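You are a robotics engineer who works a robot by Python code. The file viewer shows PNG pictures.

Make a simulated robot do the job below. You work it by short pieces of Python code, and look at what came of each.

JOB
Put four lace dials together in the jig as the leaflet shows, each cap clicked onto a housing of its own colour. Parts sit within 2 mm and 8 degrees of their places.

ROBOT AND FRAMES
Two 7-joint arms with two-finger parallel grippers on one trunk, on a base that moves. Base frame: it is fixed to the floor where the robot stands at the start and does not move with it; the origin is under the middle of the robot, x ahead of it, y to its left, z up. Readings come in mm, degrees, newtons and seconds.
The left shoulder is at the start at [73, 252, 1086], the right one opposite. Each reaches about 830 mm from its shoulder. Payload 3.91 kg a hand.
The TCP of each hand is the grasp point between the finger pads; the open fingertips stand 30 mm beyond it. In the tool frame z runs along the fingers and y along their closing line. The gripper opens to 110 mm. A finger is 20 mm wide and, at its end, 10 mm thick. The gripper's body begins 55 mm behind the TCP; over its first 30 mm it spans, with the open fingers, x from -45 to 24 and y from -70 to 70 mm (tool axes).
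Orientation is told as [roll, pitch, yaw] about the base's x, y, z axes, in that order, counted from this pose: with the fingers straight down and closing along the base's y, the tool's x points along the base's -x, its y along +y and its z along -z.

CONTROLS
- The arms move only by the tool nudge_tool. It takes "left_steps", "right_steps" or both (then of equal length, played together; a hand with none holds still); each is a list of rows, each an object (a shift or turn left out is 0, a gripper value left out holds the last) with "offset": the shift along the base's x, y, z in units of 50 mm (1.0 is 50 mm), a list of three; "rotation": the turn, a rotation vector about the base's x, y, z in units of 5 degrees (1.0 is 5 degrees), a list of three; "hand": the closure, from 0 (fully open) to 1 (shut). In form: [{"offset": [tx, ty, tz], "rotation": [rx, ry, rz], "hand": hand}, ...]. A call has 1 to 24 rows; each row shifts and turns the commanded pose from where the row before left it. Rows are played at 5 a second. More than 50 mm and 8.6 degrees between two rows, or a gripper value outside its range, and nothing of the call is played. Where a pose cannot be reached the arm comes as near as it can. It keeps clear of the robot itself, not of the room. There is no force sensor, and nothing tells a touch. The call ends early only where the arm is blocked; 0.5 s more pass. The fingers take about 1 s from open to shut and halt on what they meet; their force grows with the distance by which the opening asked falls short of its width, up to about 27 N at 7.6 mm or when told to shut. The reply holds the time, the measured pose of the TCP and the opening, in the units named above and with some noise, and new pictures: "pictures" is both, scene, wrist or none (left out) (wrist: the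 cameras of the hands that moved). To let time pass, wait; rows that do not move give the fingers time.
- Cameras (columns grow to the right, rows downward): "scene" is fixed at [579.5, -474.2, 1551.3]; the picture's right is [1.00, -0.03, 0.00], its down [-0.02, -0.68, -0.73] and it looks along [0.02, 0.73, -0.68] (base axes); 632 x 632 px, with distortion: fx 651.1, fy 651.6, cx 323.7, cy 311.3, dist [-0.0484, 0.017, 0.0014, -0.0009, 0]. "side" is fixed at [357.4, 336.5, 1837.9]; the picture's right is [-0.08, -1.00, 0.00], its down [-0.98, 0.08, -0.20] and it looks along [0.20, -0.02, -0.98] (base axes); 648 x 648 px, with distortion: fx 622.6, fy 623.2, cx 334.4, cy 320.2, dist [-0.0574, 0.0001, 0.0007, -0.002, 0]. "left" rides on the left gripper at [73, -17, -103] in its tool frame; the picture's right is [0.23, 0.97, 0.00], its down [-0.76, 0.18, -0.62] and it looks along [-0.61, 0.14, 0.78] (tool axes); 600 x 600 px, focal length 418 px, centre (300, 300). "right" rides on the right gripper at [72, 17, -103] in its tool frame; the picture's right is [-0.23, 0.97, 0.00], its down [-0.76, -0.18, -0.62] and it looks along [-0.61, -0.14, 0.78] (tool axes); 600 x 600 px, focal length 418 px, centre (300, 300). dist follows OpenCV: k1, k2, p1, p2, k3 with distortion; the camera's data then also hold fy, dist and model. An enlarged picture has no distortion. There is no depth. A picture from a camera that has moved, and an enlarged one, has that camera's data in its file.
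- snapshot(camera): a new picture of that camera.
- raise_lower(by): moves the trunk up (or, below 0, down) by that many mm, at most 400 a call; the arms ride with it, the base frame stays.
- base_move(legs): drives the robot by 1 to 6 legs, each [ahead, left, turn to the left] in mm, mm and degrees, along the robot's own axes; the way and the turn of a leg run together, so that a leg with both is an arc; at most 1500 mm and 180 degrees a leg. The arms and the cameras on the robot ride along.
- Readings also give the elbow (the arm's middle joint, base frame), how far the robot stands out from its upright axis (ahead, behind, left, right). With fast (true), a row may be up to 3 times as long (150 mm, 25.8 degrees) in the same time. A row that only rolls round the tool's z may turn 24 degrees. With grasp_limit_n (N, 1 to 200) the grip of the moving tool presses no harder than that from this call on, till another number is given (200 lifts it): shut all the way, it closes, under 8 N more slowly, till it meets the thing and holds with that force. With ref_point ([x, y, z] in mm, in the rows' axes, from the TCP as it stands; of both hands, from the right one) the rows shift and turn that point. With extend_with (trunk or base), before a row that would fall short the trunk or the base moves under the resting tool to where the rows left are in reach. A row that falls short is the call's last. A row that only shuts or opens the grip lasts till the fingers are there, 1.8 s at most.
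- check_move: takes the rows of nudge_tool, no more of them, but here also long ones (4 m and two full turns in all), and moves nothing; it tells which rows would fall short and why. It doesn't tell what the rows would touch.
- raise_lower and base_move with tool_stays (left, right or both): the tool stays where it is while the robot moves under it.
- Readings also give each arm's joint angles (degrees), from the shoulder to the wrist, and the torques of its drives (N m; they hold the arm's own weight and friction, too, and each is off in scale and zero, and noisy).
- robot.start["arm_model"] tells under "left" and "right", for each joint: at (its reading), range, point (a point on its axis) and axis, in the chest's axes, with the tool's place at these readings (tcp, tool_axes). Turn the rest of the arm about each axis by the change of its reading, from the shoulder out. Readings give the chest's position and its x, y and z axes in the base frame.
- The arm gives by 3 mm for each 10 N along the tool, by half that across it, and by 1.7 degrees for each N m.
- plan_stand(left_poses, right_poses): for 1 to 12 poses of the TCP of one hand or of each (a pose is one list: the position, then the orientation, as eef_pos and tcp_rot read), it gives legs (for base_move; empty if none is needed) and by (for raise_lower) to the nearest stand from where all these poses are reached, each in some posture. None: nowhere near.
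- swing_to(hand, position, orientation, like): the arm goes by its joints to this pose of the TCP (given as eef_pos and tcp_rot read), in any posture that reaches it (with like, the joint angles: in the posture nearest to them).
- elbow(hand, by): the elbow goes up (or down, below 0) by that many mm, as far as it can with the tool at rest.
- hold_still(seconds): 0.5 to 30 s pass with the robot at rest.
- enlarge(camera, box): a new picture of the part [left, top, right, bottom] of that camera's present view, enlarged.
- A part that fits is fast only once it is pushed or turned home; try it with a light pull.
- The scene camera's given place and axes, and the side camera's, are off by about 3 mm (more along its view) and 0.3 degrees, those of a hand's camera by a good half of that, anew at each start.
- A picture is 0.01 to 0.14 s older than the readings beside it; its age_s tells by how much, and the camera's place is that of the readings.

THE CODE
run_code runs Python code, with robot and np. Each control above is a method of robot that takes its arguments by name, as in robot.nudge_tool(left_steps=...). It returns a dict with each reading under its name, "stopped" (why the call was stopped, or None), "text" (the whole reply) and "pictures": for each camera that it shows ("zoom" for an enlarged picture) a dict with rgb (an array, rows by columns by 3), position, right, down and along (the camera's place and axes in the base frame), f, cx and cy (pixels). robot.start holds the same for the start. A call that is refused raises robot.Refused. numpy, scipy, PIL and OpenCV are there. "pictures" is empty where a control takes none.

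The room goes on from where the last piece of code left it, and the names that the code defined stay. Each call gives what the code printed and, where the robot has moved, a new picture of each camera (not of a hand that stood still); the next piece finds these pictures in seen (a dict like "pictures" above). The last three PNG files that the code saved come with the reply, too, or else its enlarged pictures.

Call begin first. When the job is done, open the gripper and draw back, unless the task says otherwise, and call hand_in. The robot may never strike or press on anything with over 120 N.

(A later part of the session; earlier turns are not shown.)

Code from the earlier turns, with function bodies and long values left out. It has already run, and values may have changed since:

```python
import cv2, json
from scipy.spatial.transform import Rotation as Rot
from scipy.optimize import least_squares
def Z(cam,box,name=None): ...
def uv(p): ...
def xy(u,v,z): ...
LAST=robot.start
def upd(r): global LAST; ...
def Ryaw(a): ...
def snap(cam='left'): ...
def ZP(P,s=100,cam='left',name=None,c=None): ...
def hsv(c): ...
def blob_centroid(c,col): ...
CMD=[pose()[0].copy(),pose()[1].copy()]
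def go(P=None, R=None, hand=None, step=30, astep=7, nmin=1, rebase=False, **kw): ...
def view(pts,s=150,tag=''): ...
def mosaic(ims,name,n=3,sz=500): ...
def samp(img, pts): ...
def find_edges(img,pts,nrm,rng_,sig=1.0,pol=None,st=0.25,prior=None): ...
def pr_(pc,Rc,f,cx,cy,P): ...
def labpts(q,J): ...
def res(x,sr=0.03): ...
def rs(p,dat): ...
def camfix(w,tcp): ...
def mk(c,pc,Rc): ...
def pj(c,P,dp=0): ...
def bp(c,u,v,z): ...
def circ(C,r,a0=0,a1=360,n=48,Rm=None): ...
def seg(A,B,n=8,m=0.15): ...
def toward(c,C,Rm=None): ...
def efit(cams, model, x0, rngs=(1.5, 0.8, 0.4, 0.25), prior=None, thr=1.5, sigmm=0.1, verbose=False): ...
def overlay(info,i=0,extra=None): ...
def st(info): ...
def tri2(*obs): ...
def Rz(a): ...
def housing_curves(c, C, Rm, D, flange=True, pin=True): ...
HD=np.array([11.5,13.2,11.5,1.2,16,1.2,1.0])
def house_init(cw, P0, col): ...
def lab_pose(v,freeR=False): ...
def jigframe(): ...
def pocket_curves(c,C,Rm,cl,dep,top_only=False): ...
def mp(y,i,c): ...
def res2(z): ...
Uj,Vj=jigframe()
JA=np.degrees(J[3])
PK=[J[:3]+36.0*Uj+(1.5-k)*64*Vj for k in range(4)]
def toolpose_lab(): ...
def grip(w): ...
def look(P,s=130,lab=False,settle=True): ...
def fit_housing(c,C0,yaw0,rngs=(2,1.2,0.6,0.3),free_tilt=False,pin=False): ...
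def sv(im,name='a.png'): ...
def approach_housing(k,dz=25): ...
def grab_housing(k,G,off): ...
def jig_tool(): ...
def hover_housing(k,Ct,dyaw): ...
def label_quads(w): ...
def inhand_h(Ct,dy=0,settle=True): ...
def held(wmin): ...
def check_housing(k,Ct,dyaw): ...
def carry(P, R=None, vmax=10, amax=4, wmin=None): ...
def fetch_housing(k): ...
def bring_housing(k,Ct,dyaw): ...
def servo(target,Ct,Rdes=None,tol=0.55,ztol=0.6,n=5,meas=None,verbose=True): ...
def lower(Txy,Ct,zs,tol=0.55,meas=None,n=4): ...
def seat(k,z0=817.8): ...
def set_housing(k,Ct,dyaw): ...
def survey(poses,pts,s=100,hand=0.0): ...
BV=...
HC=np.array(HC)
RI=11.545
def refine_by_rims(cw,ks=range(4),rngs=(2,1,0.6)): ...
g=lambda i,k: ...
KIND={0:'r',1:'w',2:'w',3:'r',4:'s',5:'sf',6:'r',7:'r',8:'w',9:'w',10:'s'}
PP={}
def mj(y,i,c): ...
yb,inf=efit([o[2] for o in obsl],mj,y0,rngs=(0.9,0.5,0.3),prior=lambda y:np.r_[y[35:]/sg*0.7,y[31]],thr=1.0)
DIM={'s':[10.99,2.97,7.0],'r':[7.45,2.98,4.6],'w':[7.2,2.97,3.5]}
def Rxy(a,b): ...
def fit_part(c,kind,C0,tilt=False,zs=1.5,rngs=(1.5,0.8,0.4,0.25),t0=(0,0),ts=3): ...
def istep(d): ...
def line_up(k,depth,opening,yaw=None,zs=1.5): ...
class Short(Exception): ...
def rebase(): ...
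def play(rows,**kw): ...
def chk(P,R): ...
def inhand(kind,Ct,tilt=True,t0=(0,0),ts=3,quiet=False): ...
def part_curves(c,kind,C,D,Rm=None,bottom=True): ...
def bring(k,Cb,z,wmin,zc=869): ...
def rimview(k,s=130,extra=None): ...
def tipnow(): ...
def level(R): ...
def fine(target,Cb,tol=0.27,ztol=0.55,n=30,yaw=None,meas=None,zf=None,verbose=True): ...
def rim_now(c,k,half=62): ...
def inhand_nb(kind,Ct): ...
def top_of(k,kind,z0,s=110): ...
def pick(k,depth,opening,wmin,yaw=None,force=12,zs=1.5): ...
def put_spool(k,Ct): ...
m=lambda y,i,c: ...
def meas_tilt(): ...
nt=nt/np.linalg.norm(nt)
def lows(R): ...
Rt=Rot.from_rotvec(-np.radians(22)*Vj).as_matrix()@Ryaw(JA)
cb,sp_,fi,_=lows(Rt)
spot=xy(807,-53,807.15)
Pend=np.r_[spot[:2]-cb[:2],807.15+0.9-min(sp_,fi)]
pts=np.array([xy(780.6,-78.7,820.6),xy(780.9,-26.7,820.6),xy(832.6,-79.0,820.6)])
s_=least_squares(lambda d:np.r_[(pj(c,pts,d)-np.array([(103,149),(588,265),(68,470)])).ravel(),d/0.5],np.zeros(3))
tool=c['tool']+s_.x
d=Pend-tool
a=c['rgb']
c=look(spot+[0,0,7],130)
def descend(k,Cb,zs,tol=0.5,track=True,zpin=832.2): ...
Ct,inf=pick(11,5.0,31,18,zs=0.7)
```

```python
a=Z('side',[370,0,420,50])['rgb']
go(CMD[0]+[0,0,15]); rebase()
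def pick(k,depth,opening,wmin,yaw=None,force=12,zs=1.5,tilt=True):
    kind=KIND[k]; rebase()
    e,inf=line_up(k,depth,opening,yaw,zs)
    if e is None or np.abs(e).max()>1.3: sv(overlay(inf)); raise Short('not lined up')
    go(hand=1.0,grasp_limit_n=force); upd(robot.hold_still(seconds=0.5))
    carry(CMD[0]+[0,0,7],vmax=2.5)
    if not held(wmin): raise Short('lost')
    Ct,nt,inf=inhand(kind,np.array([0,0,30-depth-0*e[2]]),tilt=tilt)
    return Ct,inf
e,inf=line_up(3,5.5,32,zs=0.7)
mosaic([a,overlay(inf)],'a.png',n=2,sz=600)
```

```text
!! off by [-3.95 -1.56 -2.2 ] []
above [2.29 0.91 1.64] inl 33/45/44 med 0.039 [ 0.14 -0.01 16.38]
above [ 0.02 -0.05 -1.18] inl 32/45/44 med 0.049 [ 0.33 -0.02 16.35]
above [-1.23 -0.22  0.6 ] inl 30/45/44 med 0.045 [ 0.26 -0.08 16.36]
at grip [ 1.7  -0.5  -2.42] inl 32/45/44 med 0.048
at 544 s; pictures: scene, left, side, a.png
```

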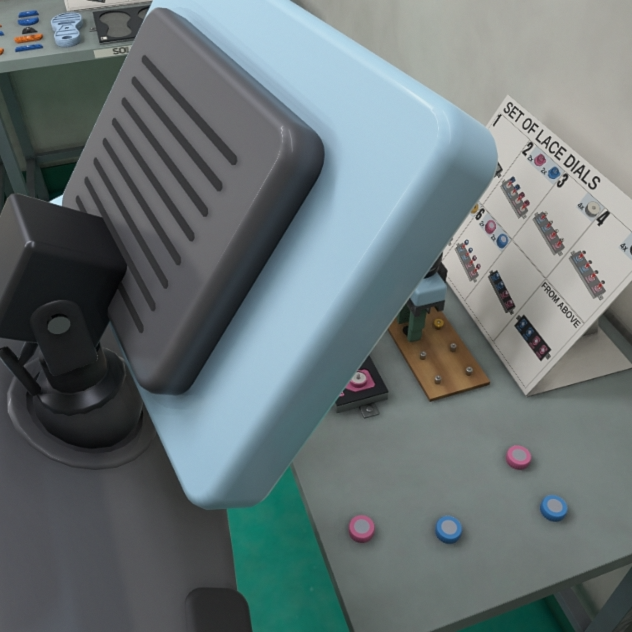

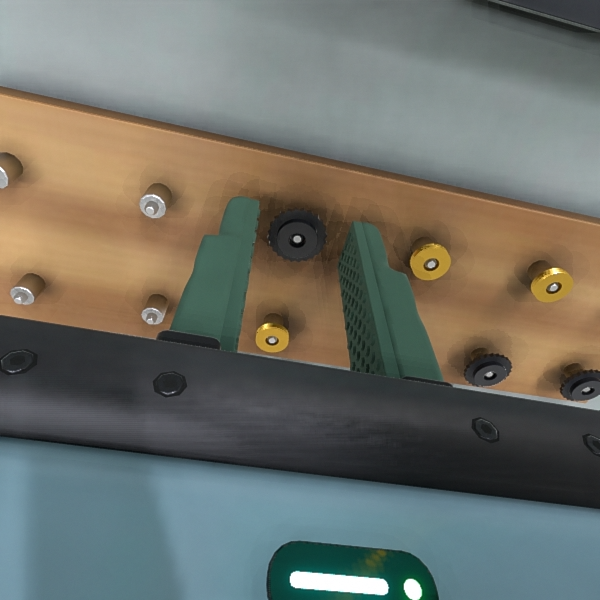

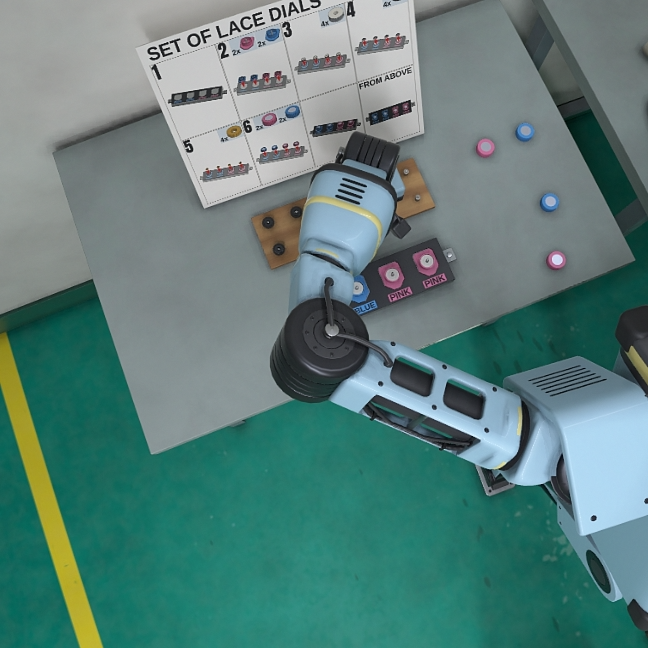

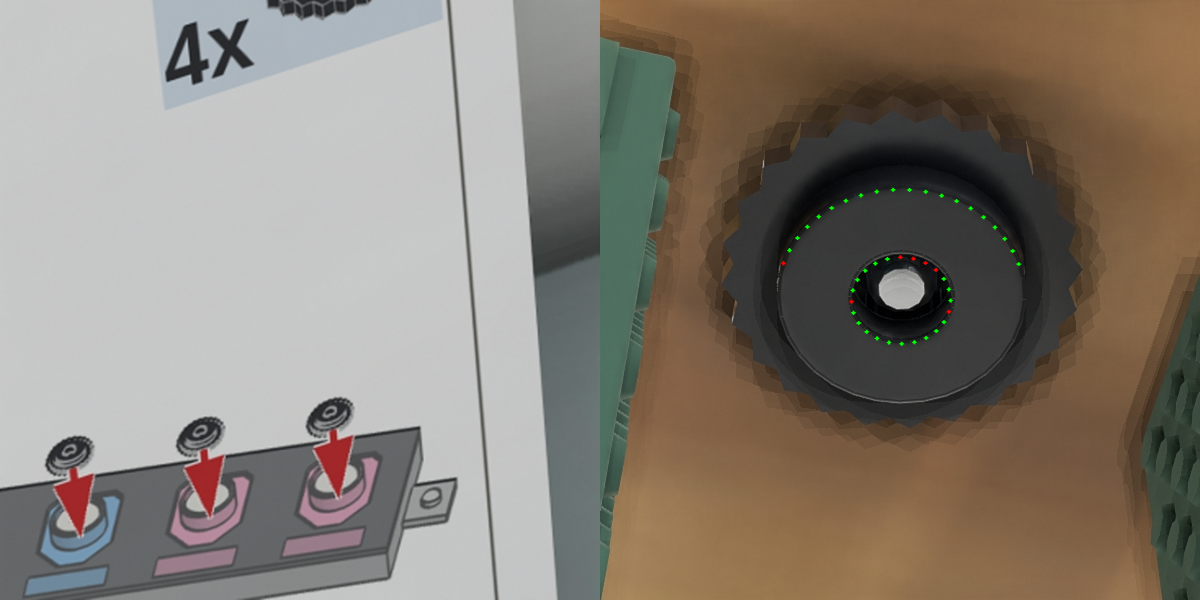

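```python
c=inf['cams'][0]
def teeth(c,C,ph,RT,N=24,Rm=None,near=True):
    Rt,Rr,h1,h2=RT; Rm=np.eye(3) if Rm is None else Rm; ez=Rm[:,2]
    a=np.radians(ph+np.arange(2*N+1)*180/N); r=np.where(np.arange(2*N+1)%2==0,Rt,Rr)
    Vx=np.stack([r*np.cos(a),r*np.sin(a),0*a],1)@Rm.T; A,B=Vx[:-1],Vx[1:]; T=(B-A)/np.linalg.norm(B-A,axis=1,keepdims=True)
    n=np.cross(T,ez); d=c['pc']-C; d=d-ez*(d@ez); d/=np.linalg.norm(d)
    P=np.concatenate([A+(B-A)*t for t in (0.35,0.65)])+C-h1*ez; T=np.concatenate([T,T])
    return [(P,T,1)]
def board_cam(c,ks):
    cs=[]
    for k in ks:
        u,v_=pj(c['w'],PP[k])[0]
        if 50<u<550 and 50<v_<310+0.13*u and not c['w']['bad'][int(v_),int(u)]:
            l=int(round(u-50));t=int(round(v_-50)); cs.append((k,mk(Z('left',[l,t,l+100,t+100]),c['pc'],c['Rc'])))
    if not cs: return None
    d,inf=efit([x[1] for x in cs],lambda y,i,cc:part_curves(cc,'w',PP[cs[i][0]]-y,DIM['w']),np.zeros(3),rngs=(2,1.2,0.6,0.3),prior=lambda y:y/1.0,thr=1.0)
    print('by washers',[x[0] for x in cs],d,st(inf)); return d
d=board_cam(c,[1,2,8,9]); c['pc']=c['pc']+d; c['tool']=c['tool']+d
print('tool - ratchet top',c['tool']-PP[3])
cams=[c]
for vi in (1,2,3,4):
    cc=dict(BV[vi]['zs'][3]); cc['pc']=cc['pc']+yb[35:].reshape(-1,3)[vi]; cams.append(cc)
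def mr(y,i,c): 
    return part_curves(c,'r',y[:3],[y[3],y[4],0])+teeth(c,y[:3],y[5],np.r_[y[6:9],0])
best=None
for ph in (0,4,8,11):
    yy,inf=efit(cams,mr,np.r_[PP[3],7.45,3.0,ph,11,10.2,2.6],rngs=(0.6,0.4,0.25),thr=1.0); print(yy,st(inf))
    if best is None or inf['inl']>best[1]['inl']: best=(yy,inf)
yy,inf=best; mosaic([overlay(inf,i) for i in (0,3,4)],'a.png',sz=600)
```

```text
by washers [2, 9] [-0.02 -0.11  0.58] inl 131/135/132 med 0.023
tool - ratchet top [-1.37  0.56 26.92]
[738.13 256.64 822.22   7.45   2.99   1.91  11.    10.22   2.54] inl 447/525/700 med 0.032
[738.13 256.64 822.22   7.45   2.99   1.91  11.    10.22   2.54] inl 447/525/700 med 0.032
[738.13 256.64 822.21   7.45   2.99   9.4   10.24  11.     2.56] inl 449/532/700 med 0.032
[738.13 256.64 822.22   7.45   2.99   9.47  10.25  11.03   2.58] inl 441/519/700 med 0.031
at 544 s; pictures: a.png
```

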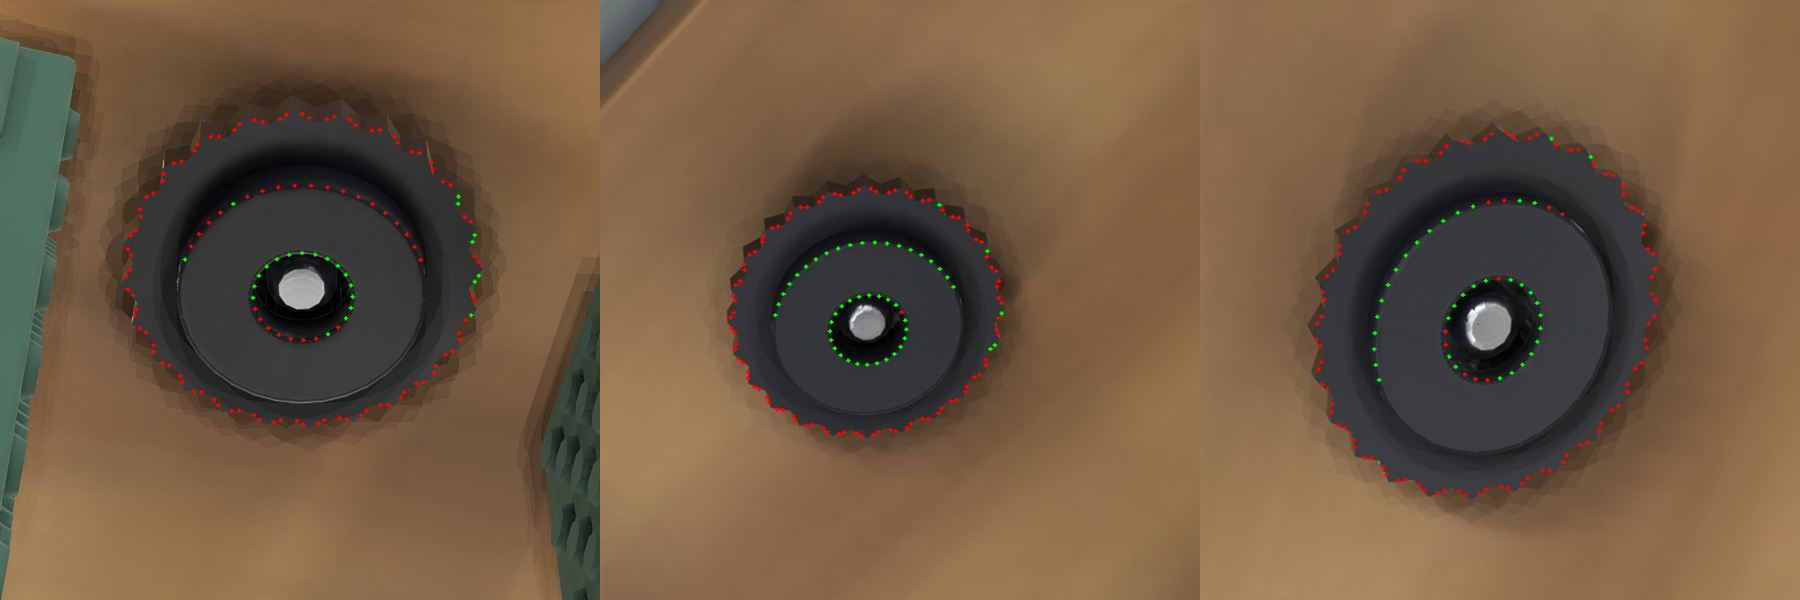

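```python
RT=[11.0,10.22,2.55,0]; PP[3][2]=822.2
for k in (0,6,7): PP[k][2]=822.2
def fit_ratchet(c,C0,zs=0.3,tilt=False):
    y1,inf=fit_part(c,'r',C0,zs=0.05); best=None
    for ph in (0,5,10):
        m=lambda y,i,c:part_curves(c,'r',y[:3],DIM['r'],Rxy(*y[4:6]))+teeth(c,y[:3],y[3],RT,Rm=Rxy(*y[4:6]))
        yy,inf=efit([c],m,np.r_[y1,ph,0,0],rngs=(0.6,0.4,0.25),thr=1.0,prior=lambda y:np.r_[(y[2]-C0[2])/zs,y[4:]/(2 if tilt else 0.05)])
        if best is None or inf['inl']>best[1]['inl']: best=(yy,inf)
    return best
WASH=[1,2,8,9]
def meas_r(k,G):
    c=look(PP[k],100); d=board_cam(c,WASH)
    if d is not None: c['pc']=c['pc']+d; c['tool']=c['tool']+d
    yy,inf=fit_ratchet(c,PP[k],zs=0.2); e=yy[:3]+(G-PP[k])-c['tool']; print('to go',e,'part',yy[:3]-PP[k],st(inf)); return e,inf
def grab_r(k,depth=5.6):
    G=PP[k]+[0,0,30-depth]
    for it in range(4):
        e,inf=meas_r(k,G)
        if inf['inl']<45 or np.linalg.norm(e)>4.5: sv(overlay(inf)); raise Short('bad fit')
        if np.abs(e).max()<0.62 or it==3: break
        istep(e)
    go(hand=1.0,grasp_limit_n=10); upd(robot.hold_still(seconds=0.5))
    carry(CMD[0]+[0,0,7],vmax=2.5)
    if not held(16): raise Short('lost')
    return inhand_r(np.array([0,0,30-depth-e[2]]))
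def inhand_r(Ct,zs=0.3):
    c=look(CMD[0]+CMD[1]@Ct,100); C0=c['tool']+c['R']@Ct
    yy,inf=fit_ratchet(c,C0,zs=zs,tilt=True); Ct=c['R'].T@(yy[:3]-c['tool'])
    print('w',LAST['left_gripper_width'],'in hand',Ct,'tilt',yy[4:],st(inf)); return Ct,yy[4:],inf
Ct,tl,inf=grab_r(3); sv(overlay(inf))
```

```text
by washers [2, 9] [-0.01 -0.06  0.56] inl 130/135/132 med 0.023
to go [ 1.52 -0.63 -2.44] part [ 0.17 -0.02  0.06] inl 86/117/140 med 0.042
by washers [2, 9] [ 0.03 -0.28 -0.43] inl 133/135/132 med 0.008
to go [-0.54 -0.45 -0.59] part [ 0.12  0.04 -0.15] inl 68/110/140 med 0.040
w 21.4 in hand [ 0.73 -0.02 24.61] tilt [-0.86  0.59] inl 95/125/140 med 0.041
at 550 s; pictures: scene, left, side, a.png
```

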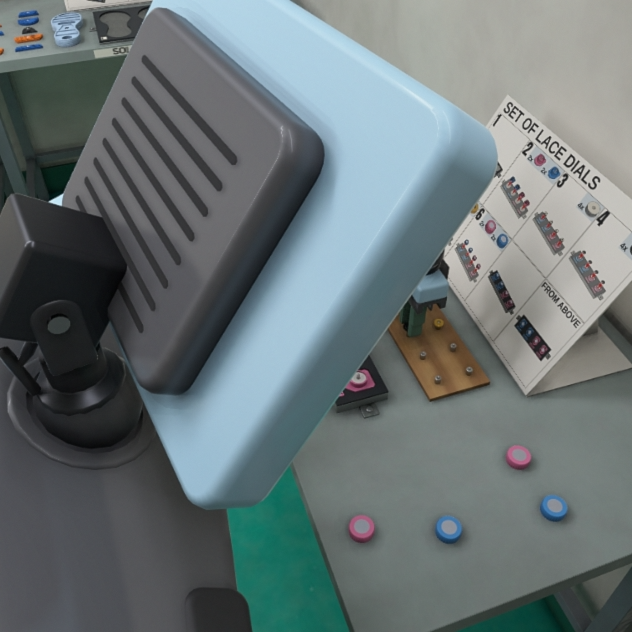

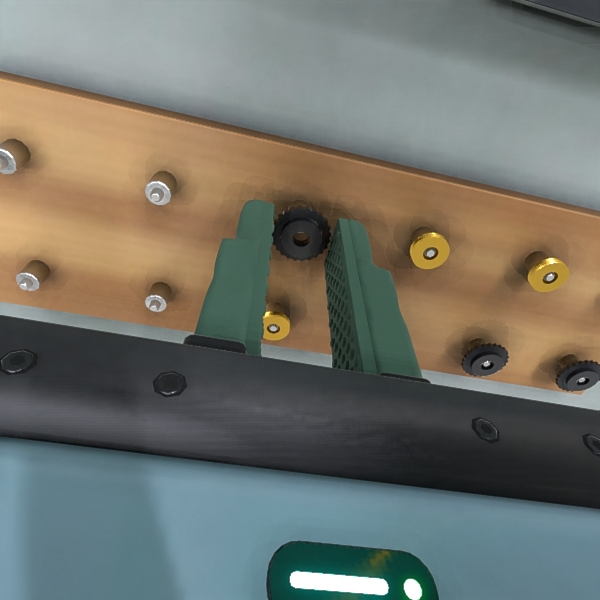

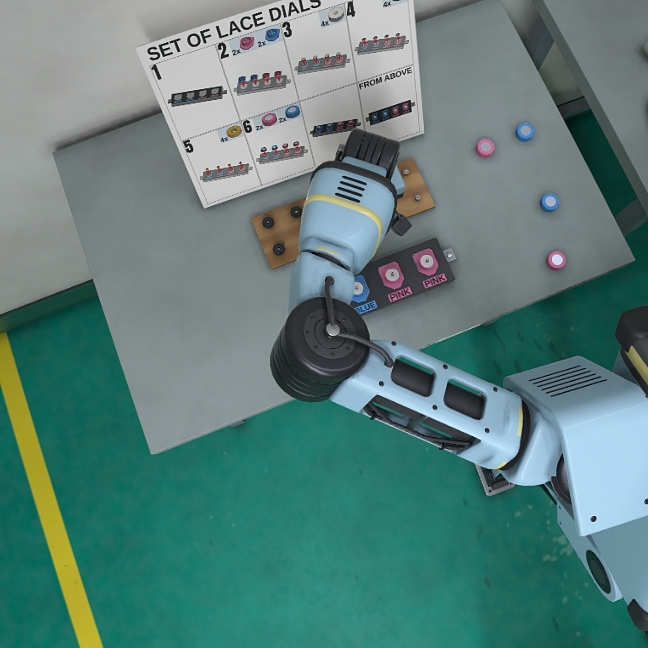

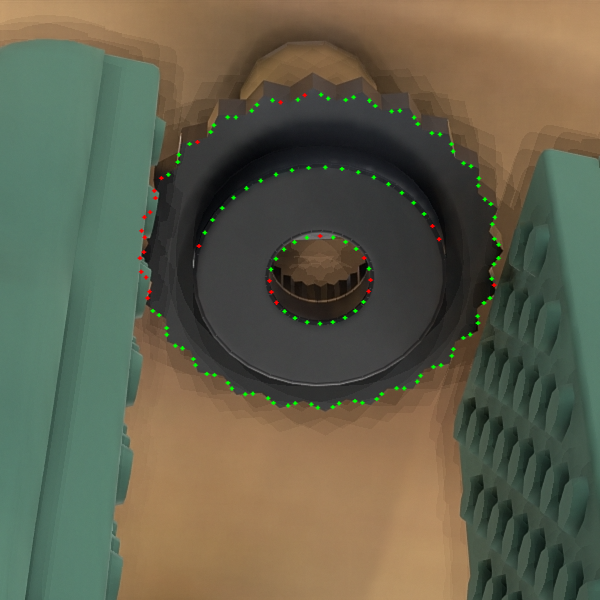

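```python
def update_rim(k):
    c=look(HC[k],120,lab=True); 
    yy,inf=efit([c],lambda y,i,c:[(*circ(np.r_[y,HC[k][2]],RI,toward(c,HC[k])-65,toward(c,HC[k])+65,40),None)],HC[k][:2],rngs=(1.0,0.6,0.3),prior=lambda y:(y-HC[k][:2])/1.0)
    y2,inf2=efit([c],lambda y,i,c:housing_curves(c,np.r_[y[:2],817.3],Rz(y[2]),HD,pin=False),np.r_[HC[k][:2],JA],rngs=(1.0,0.6,0.3))
    print('rim',k,yy-HC[k][:2],st(inf),'whole',y2[:2]-HC[k][:2],st(inf2))
    return yy,inf
def to_pin_r(k,Ct):
    Cb=Ct+[0,0,4.6]; bring(k,Cb,838,16,zc=868)
    Ct,tl,inf=inhand_r(Ct); Cb=Ct+[0,0,4.6]; a=overlay(inf)
    if np.abs(tl).max()>4: sv(a); raise Short('tilted')
    yy,inf=update_rim(k)
    return Ct,Cb,yy,inf,a
Ct,Cb,yy,inf,a=to_pin_r(3,Ct); mosaic([a,overlay(inf)],'a.png',n=2,sz=600)
```

```text
arrive [ 0.63 -0.12 -1.09]
w 21.4 in hand [ 2.09 -0.62 22.25] tilt [-0.16  2.81] inl 63/95/140 med 0.046
rim 3 [-0.24  0.08] inl 38/40/40 med 0.014 whole [-0.25  0.08] inl 25/46/103 med 0.062
at 557 s; pictures: scene, left, side, a.png
```

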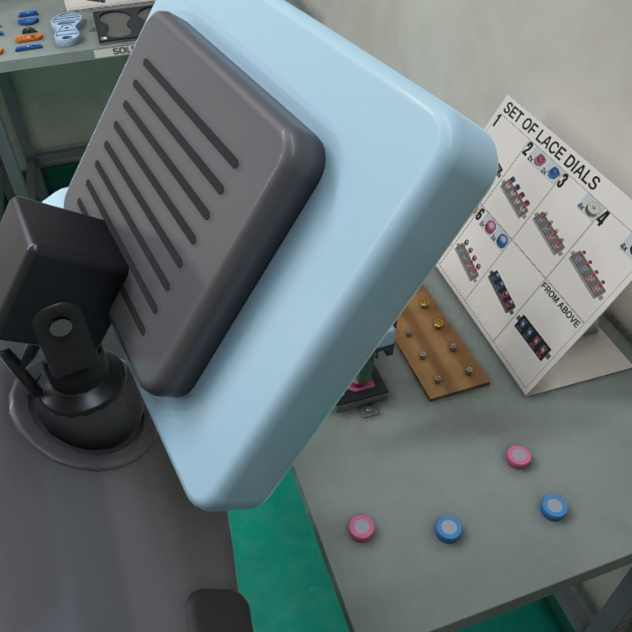

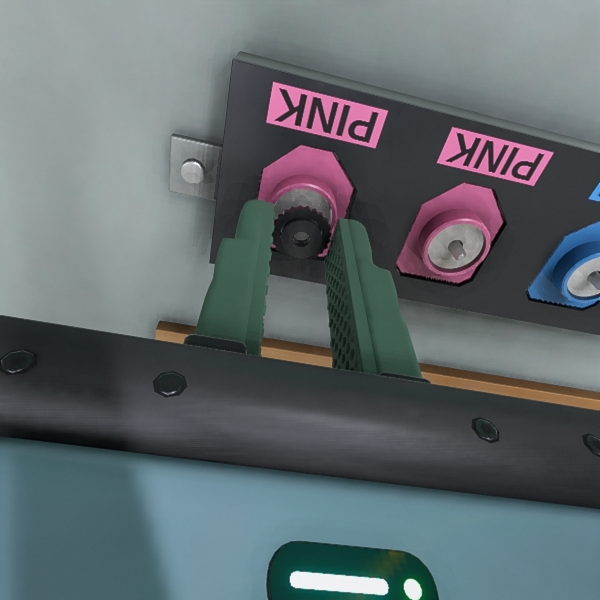

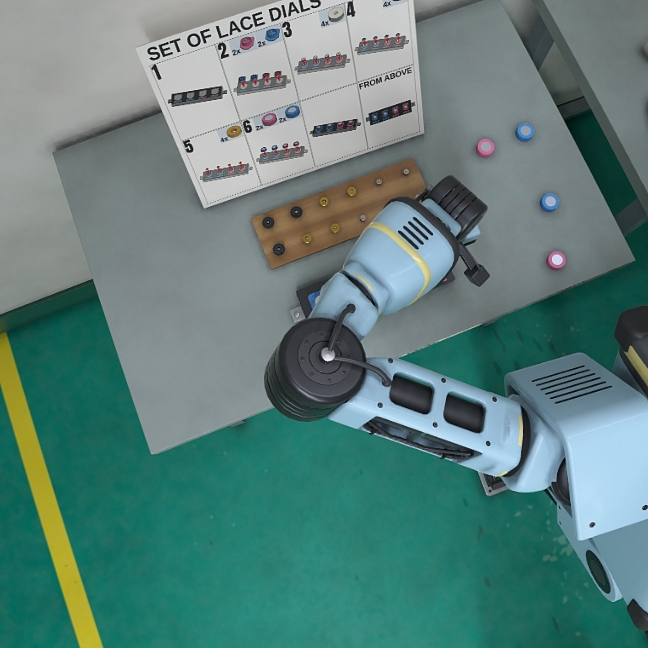

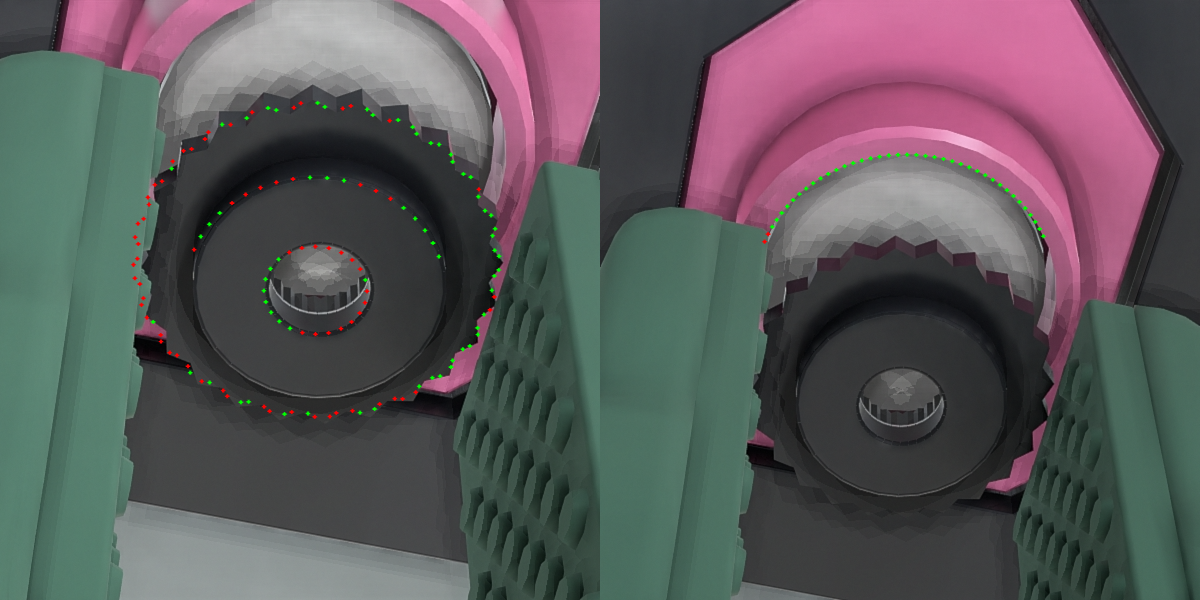

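```python
HC[3][:2]=yy; Ct=np.array([0.66,-0.02,24.75]); Cb=Ct+[0,0,4.6]
def fixed(): return Z('left',[250,188,350,288])['rgb']
def shift(a,b,r=125):
    f=lambda im:(lambda g:np.hypot(cv2.Sobel(g,cv2.CV_32F,1,0),cv2.Sobel(g,cv2.CV_32F,0,1)))(cv2.GaussianBlur(np.log(im.astype(np.float32).mean(2)+8),(0,0),1.5))
    A,B=f(a),f(b); T=np.minimum(A[300-r:300+r,300-r:300+r],0.25); m=cv2.matchTemplate(np.minimum(B,0.25),T,cv2.TM_CCOEFF_NORMED)
    _,mx,_,loc=cv2.minMaxLoc(m); return (np.array(loc)-(300-r))/17.0,mx
def put_r(k,Ct,ref):
    Cb=Ct+[0,0,4.6]; zend=826.72+0.8+(30-Cb[2])
    fine(np.r_[HC[k][:2],zend+8],Cb,tol=0.3)
    s,mx=shift(ref,fixed()); print('shift in hand',s,mx)
    if np.abs(s).max()>0.5: sv(fixed()); raise Short('shifted')
    e,ok=descend(k,Cb,[zend+5,zend+3],track=False)
    a=fixed(); s,mx=shift(ref,a); print('shift in hand',s,mx)
    if not ok or np.abs(s).max()>0.6: sv(a); raise Short('descent')
    e,ok=descend(k,Cb,[zend],track=False)
    b=fixed(); s,mx=shift(ref,b); print('shift in hand',s,mx)
    if not ok or np.abs(s).max()>0.8: sv(b); raise Short('descent')
    go(hand=grip(32)); go(CMD[0]+[0,0,10],step=5)
    yy,c_=top_of(k,'r',829.2); mosaic([a,b,c_],'a.png',n=3,sz=600)
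ref=fixed(); put_r(3,Ct,ref)
```

```text
fine 3 [[-0.73, -0.01, -1.58], [0.33, -0.08, 0.3], [0.21, 0.03, 0.31]] rpy [ 0.19 -0.17 21.18]
shift in hand [0. 0.] 0.9510365128517151
  z 833.2 err [ 0.43  0.11 -0.01] w 21.4
  z 831.2 err [0.53 0.1  0.15] w 21.4
shift in hand [0. 0.] 0.9174625277519226
  z 828.2 err [ 0.47  0.73 -0.21] w 21.4
shift in hand [0. 0.] 0.8983281850814819
top of r in 3 z 830.56 [-0.05  0.17] inl 24/40/44 med 0.050
at 566 s; pictures: scene, left, side, a.png
```

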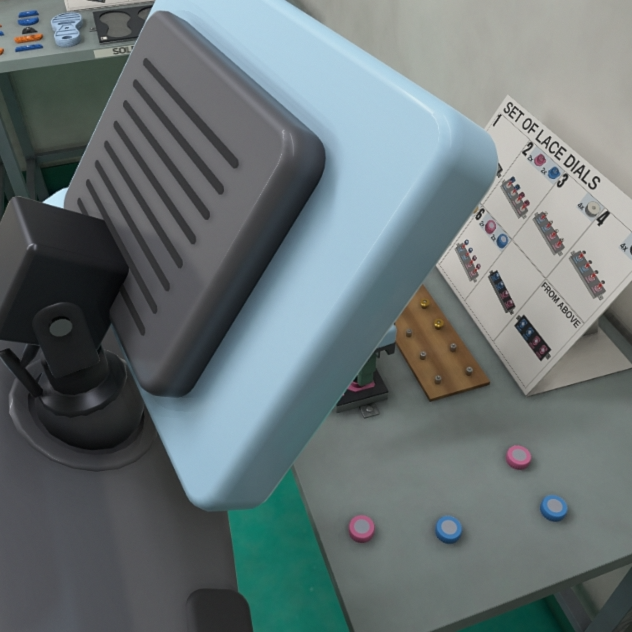

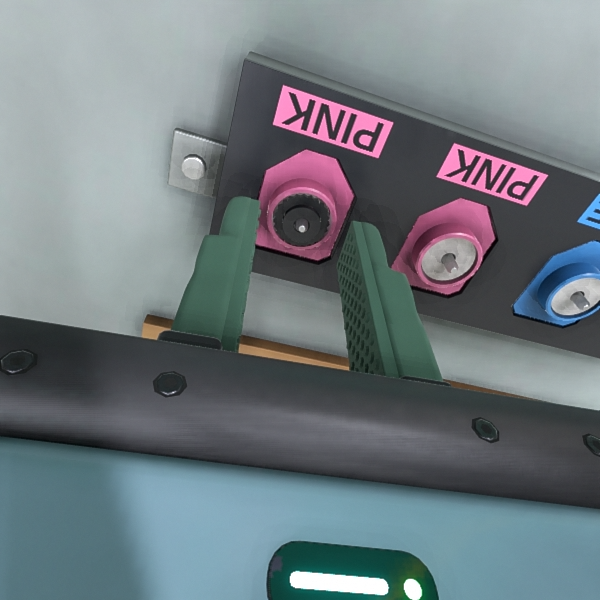

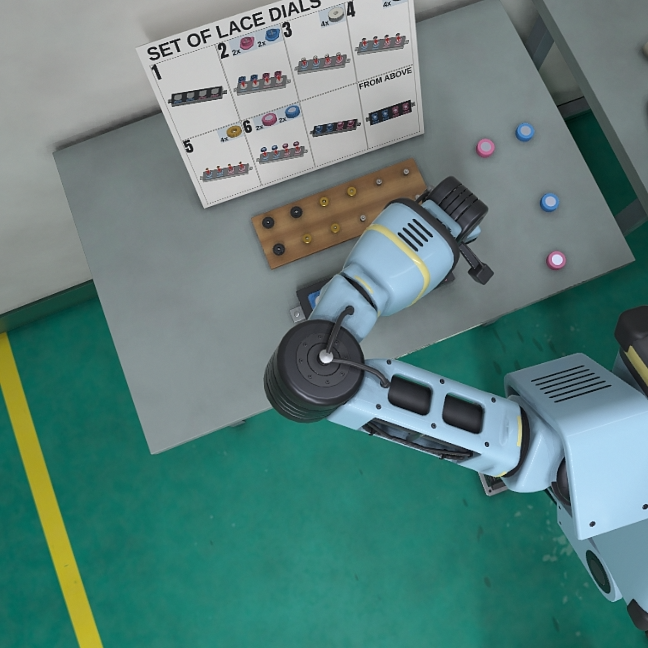

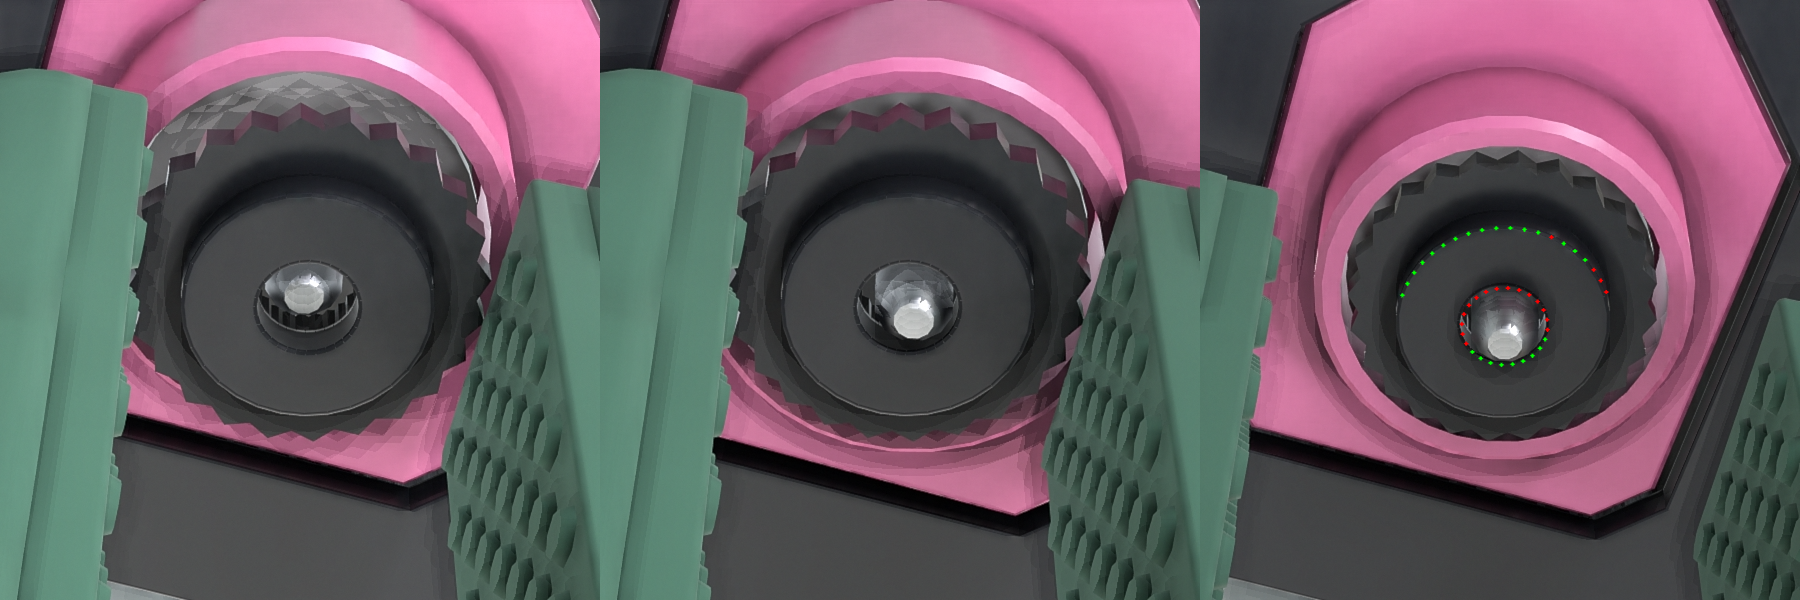

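```python
def around(k,yaws=(-40,17,75),z=885,s=100,hand=None):
    cs=[]
    go(np.r_[CMD[0][:2],max(CMD[0][2],z)],step=15)
    for yaw in yaws:
        P=np.r_[HC[k][:2],z]-8*Uj
        go(P,Ryaw(yaw),hand=grip(80) if hand is None else hand); c=look(HC[k],s,lab=True); cs.append(c)
    print('labels',[c['nlab'] for c in cs]); return cs
def fit_stack(k,cs,kind,z0):
    # camera shifts are tied by the housing's rim
    n=len(cs)
    y0,inf0=efit(cs,lambda y,i,c:[(*circ(np.r_[y[:2],HC[k][2]]-y[2+3*i:5+3*i],RI,*((toward(c,HC[k])-100,toward(c,HC[k])+100)),48),None)],np.r_[HC[k][:2],np.zeros(3*n)],rngs=(0.9,0.5,0.3),prior=lambda y:y[2:]/np.repeat([0.12 if c['nlab'] else 0.6 for c in cs],3))
    dd=y0[2:].reshape(-1,3); best=None
    for dz in (0,1.2):
      for ph in ((0,5,10) if kind=='r' else (0,)):
        def m(y,i,c):
            Rm=Rxy(*y[3:5]); C=y[:3]-dd[i]
            o=part_curves(c,kind,C,DIM[kind],Rm)
            if kind=='r': o=o+teeth(c,C,y[5],RT,Rm=Rm)+[(*circ(C,7.35,toward(c,C)+90,toward(c,C)+270,20,Rm),None)]
            return o
        yy,inf=efit(cs,m,np.r_[y0[:2],z0+dz,0,0,ph],rngs=(0.9,0.5,0.3),thr=1.0,prior=lambda y:np.r_[y[3:5]/5,(y[5]-ph)/20])
        if best is None or inf['inl']>best[1]['inl']: best=(yy,inf)
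    yy,inf=best; print('housing',k,y0[:2]-PK[k][:2],st(inf0),'|',kind,'off',yy[:2]-y0[:2],'top %.2f'%yy[2],'tilt',yy[3:5],st(inf))
    HC[k][:2]=y0[:2]
    return yy,inf
cs=around(3,(-50,17,60)); yy,inf=fit_stack(3,cs,'r',829.3); mosaic([c['rgb'] for c in cs],'a.png',sz=600)
```

```text
labels [1, 2, 1]
housing 3 [-0.36 -0.53] inl 142/150/144 med 0.014 | r off [0.45 0.18] top 829.60 tilt [ 0.44 -1.98] inl 197/323/480 med 0.070
at 575 s; pictures: scene, left, side, a.png
```

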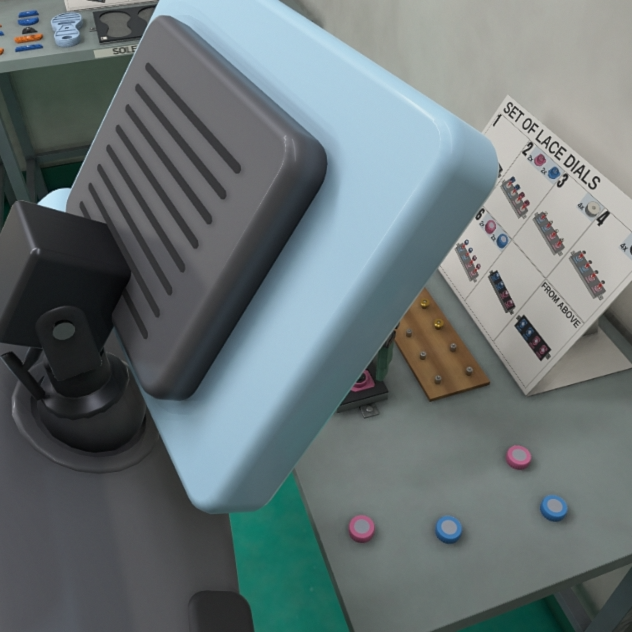

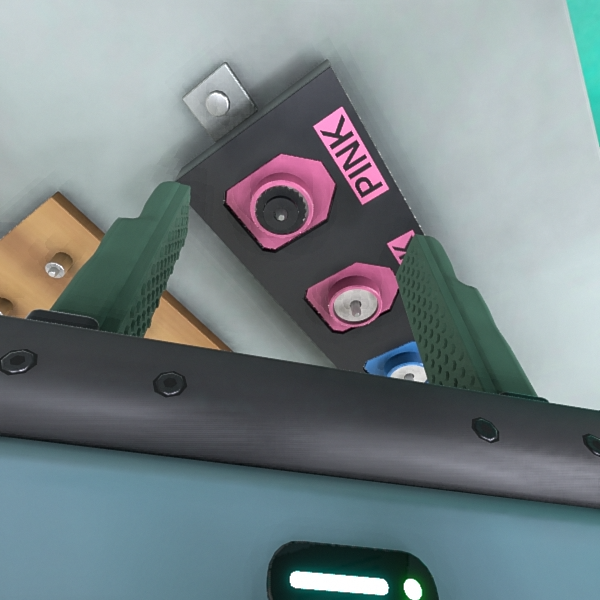

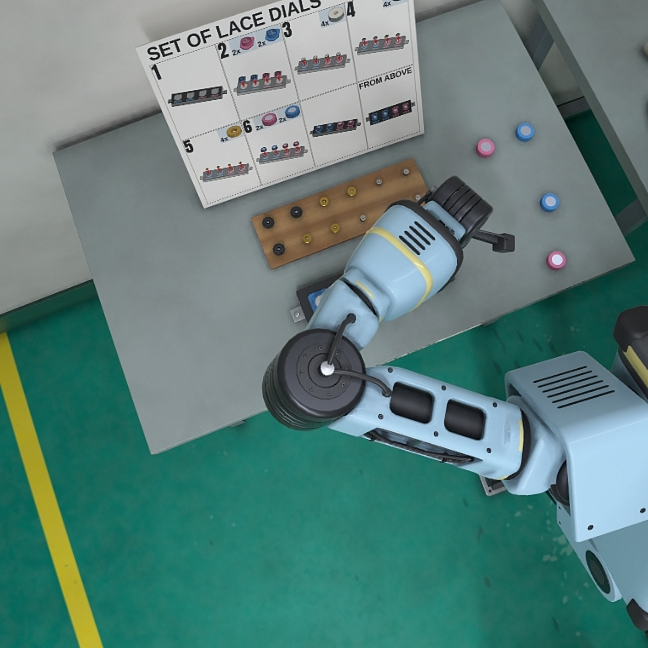

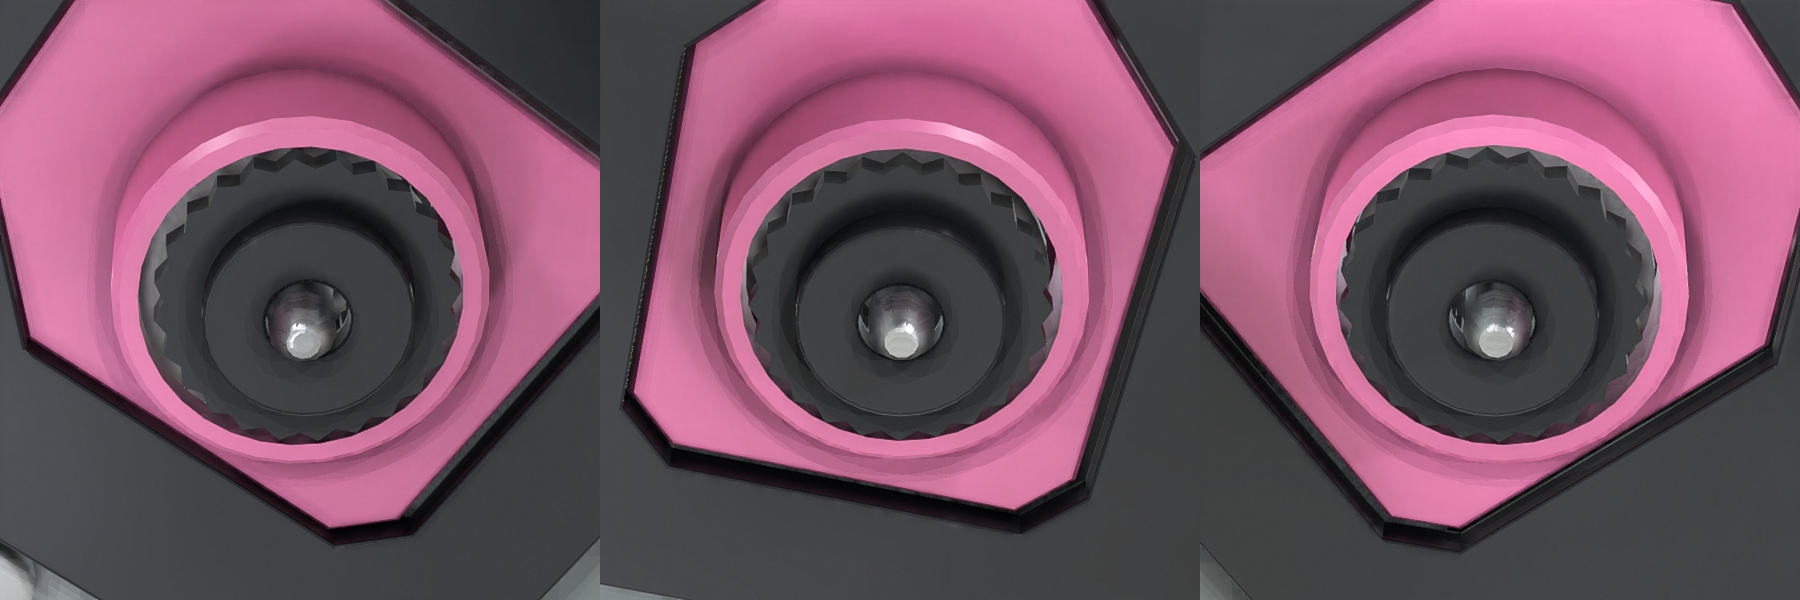

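```python
def do_ratchet(kp,k,depth=5.6):
    go(np.r_[CMD[0][:2],max(CMD[0][2],880)],step=15); rebase()
    C=PP[kp]; G=C+[0,0,30-depth]
    go(np.r_[C[:2],880],Ryaw(JA),hand=grip(32)); go(G+[0,0,13],step=12)
    e,inf=meas_r(kp,G+[0,0,13])
    if inf['inl']<45 or np.linalg.norm(e)>5: sv(overlay(inf)); raise Short('bad fit')
    go(CMD[0]+np.round(e+[0,0,-13]),step=4)
    Ct,tl,inf=grab_r(kp,depth); ref=fixed(); sv(overlay(inf),'b.png')
    if np.abs(tl).max()>4 or abs(Ct[1])>0.4: raise Short('odd grip')
    bring(k,Ct+[0,0,4.6],838,16,zc=868)
    yy,inf=update_rim(k)
    if inf['inl']>28: HC[k][:2]=yy
    put_r(k,Ct,ref)
do_ratchet(7,2)
```

```text
by washers [1, 8] [ 1.38 -0.24  0.08] inl 123/128/132 med 0.015
to go [-0.45  0.55  2.35] part [ 0.04  0.01 -0.07] inl 78/103/140 med 0.019
by washers [1, 8] [ 0.43  0.16 -0.45] inl 123/132/132 med 0.042
to go [-1.63  0.68 -0.88] part [ 0.04  0.08 -0.18] inl 74/109/140 med 0.027
by washers [1, 8] [ 1.46  0.27 -0.34] inl 126/133/132 med 0.023
to go [ 0.34 -0.41  0.2 ] part [ 0.05  0.04 -0.04] inl 77/113/140 med 0.026
w 21.4 in hand [-0.09 -0.05 24.1 ] tilt [-0.35  0.29] inl 83/112/140 med 0.023
arrive [-0.41  2.38 -0.24]
rim 2 [ 0.   -0.01] inl 38/40/40 med 0.015 whole [-0.  0.] inl 22/37/103 med 0.072
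fine 7 [[-0.25, 0.35, 0.31], [-0.24, 0.29, 0.28], [-0.27, 0.26, 0.3], [-0.11, 0.18, 0.33]] rpy [-0.09 -0.2  12.37]
shift in hand [0. 0.] 0.8818325996398926
  z 833.8 err [-0.21  0.71 -0.2 ] w 21.4
  z 833.8 err [-0.35 -0.75 -0.29] w 21.4
  z 833.8 err [-0.31  0.33 -0.3 ] w 21.4
  z 831.8 err [0.13 0.35 0.1 ] w 21.4
shift in hand [0. 0.] 0.8796677589416504
  z 828.8 err [0.16 0.3  0.11] w 21.4
shift in hand [0. 0.] 0.8518102169036865
top of r in 2 z 830.04 [-0.64 -0.22] inl 23/37/44 med 0.077
at 613 s; pictures: scene, left, side, b.png, a.png
```

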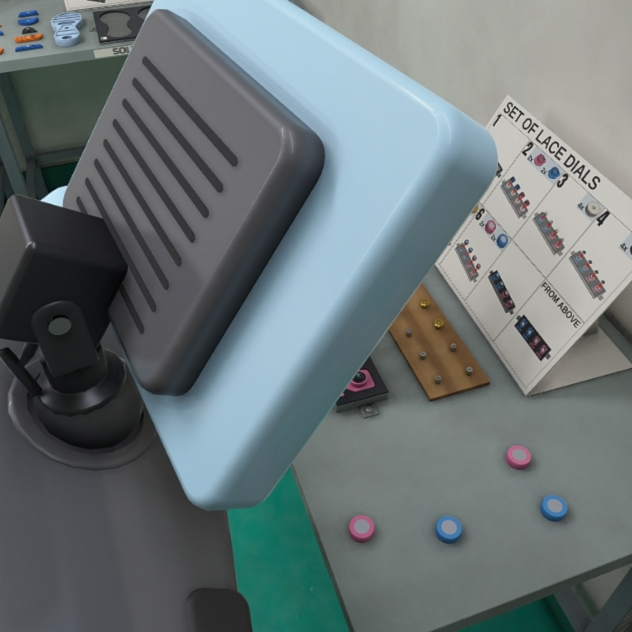

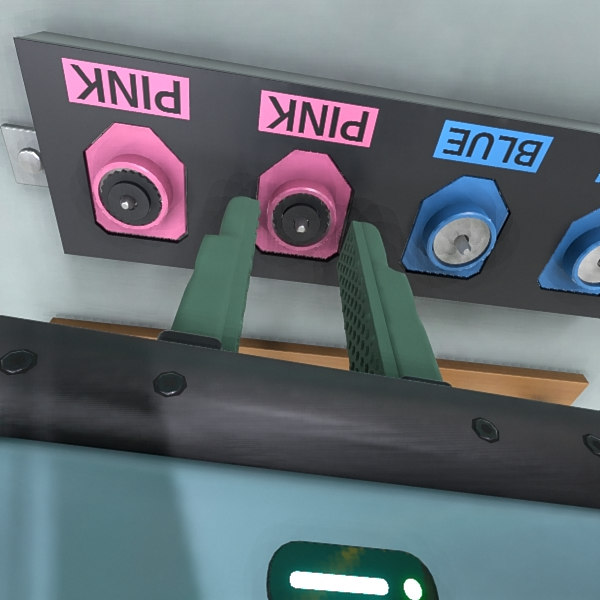

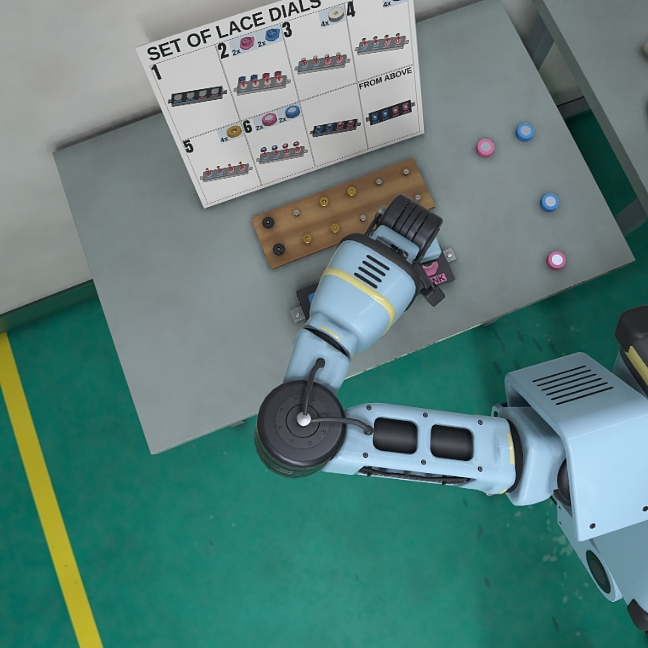

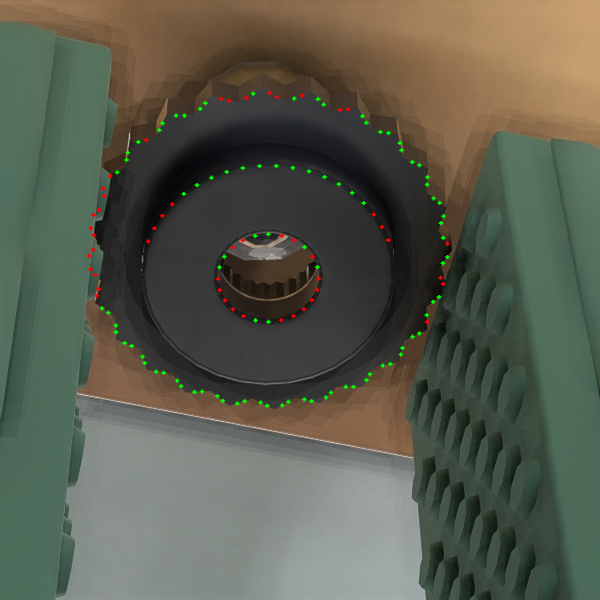

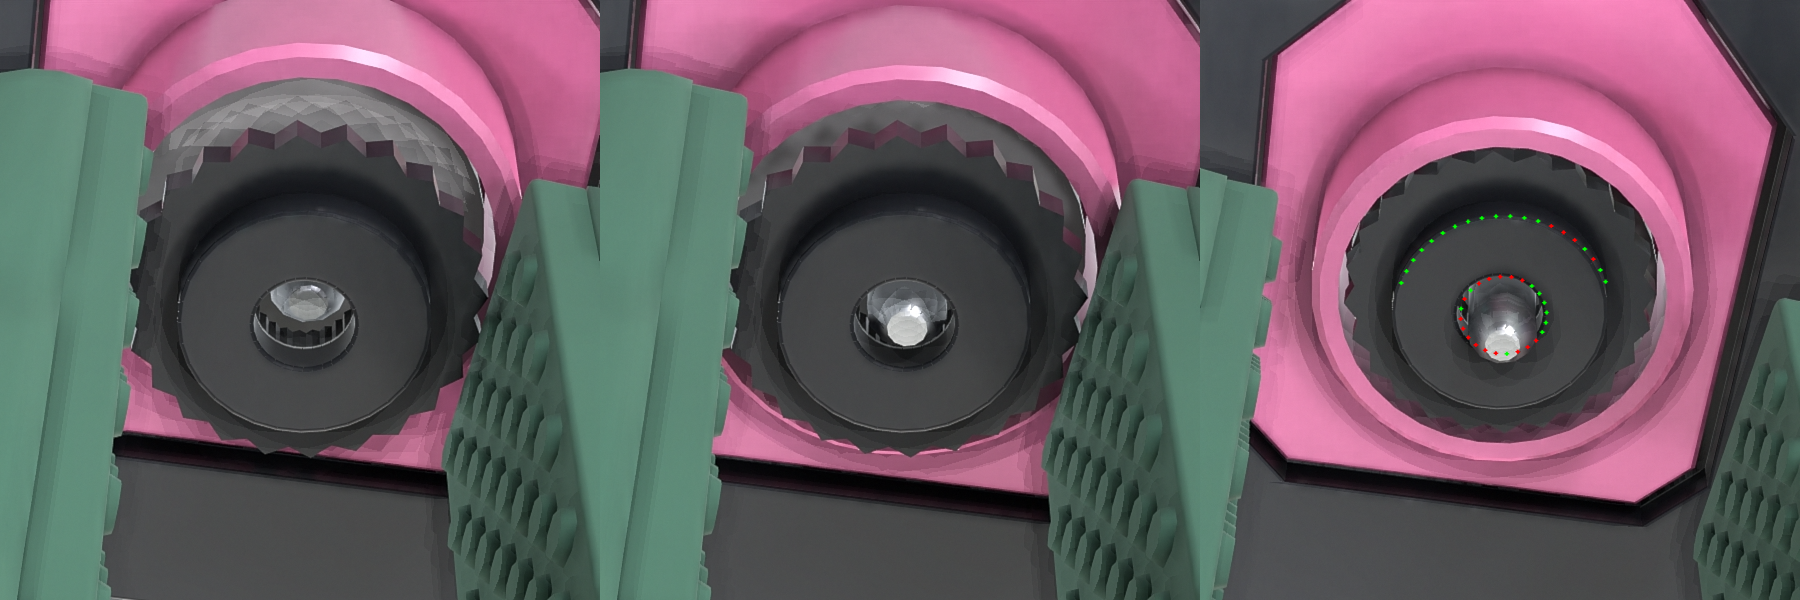

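```python
do_ratchet(6,1)
```

```text
to go [-0.6   0.6  -0.68] part [-0.23  0.72  0.06] inl 102/123/140 med 0.014
to go [-0.57 -0.13  0.7 ] part [-0.34 -0.12  0.65] inl 83/107/140 med 0.023
to go [ 0.5  -0.22 -0.31] part [ 0.11  0.13 -0.06] inl 88/112/140 med 0.017
w 21.3 in hand [-0.45 -0.04 24.67] tilt [ 0.16 -0.05] inl 87/115/140 med 0.014
arrive [-0.92  0.44 -1.13]
rim 1 [-0.28  0.37] inl 40/40/40 med 0.014 whole [-0.27  0.37] inl 21/41/103 med 0.066
fine 16 [[0.71, 0.18, -0.16], [-0.34, 0.23, -0.2], [-0.78, 0.31, -0.07], [0.27, 0.26, -0.14]] rpy [-0.15 -0.35 12.59]
shift in hand [0. 0.] 0.8805661201477051
  z 833.2 err [0.21 0.18 0.03] w 21.3
  z 831.2 err [ 0.2   0.22 -0.56] w 21.3
shift in hand [0. 0.] 0.8773863911628723
  z 828.2 err [0.11 0.36 0.49] w 21.3
shift in hand [0. 0.] 0.844743013381958
top of r in 1 z 818.39 [4.72 2.82] inl 23/43/44 med 0.095
at 658 s; pictures: scene, left, side, b.png, a.png
```

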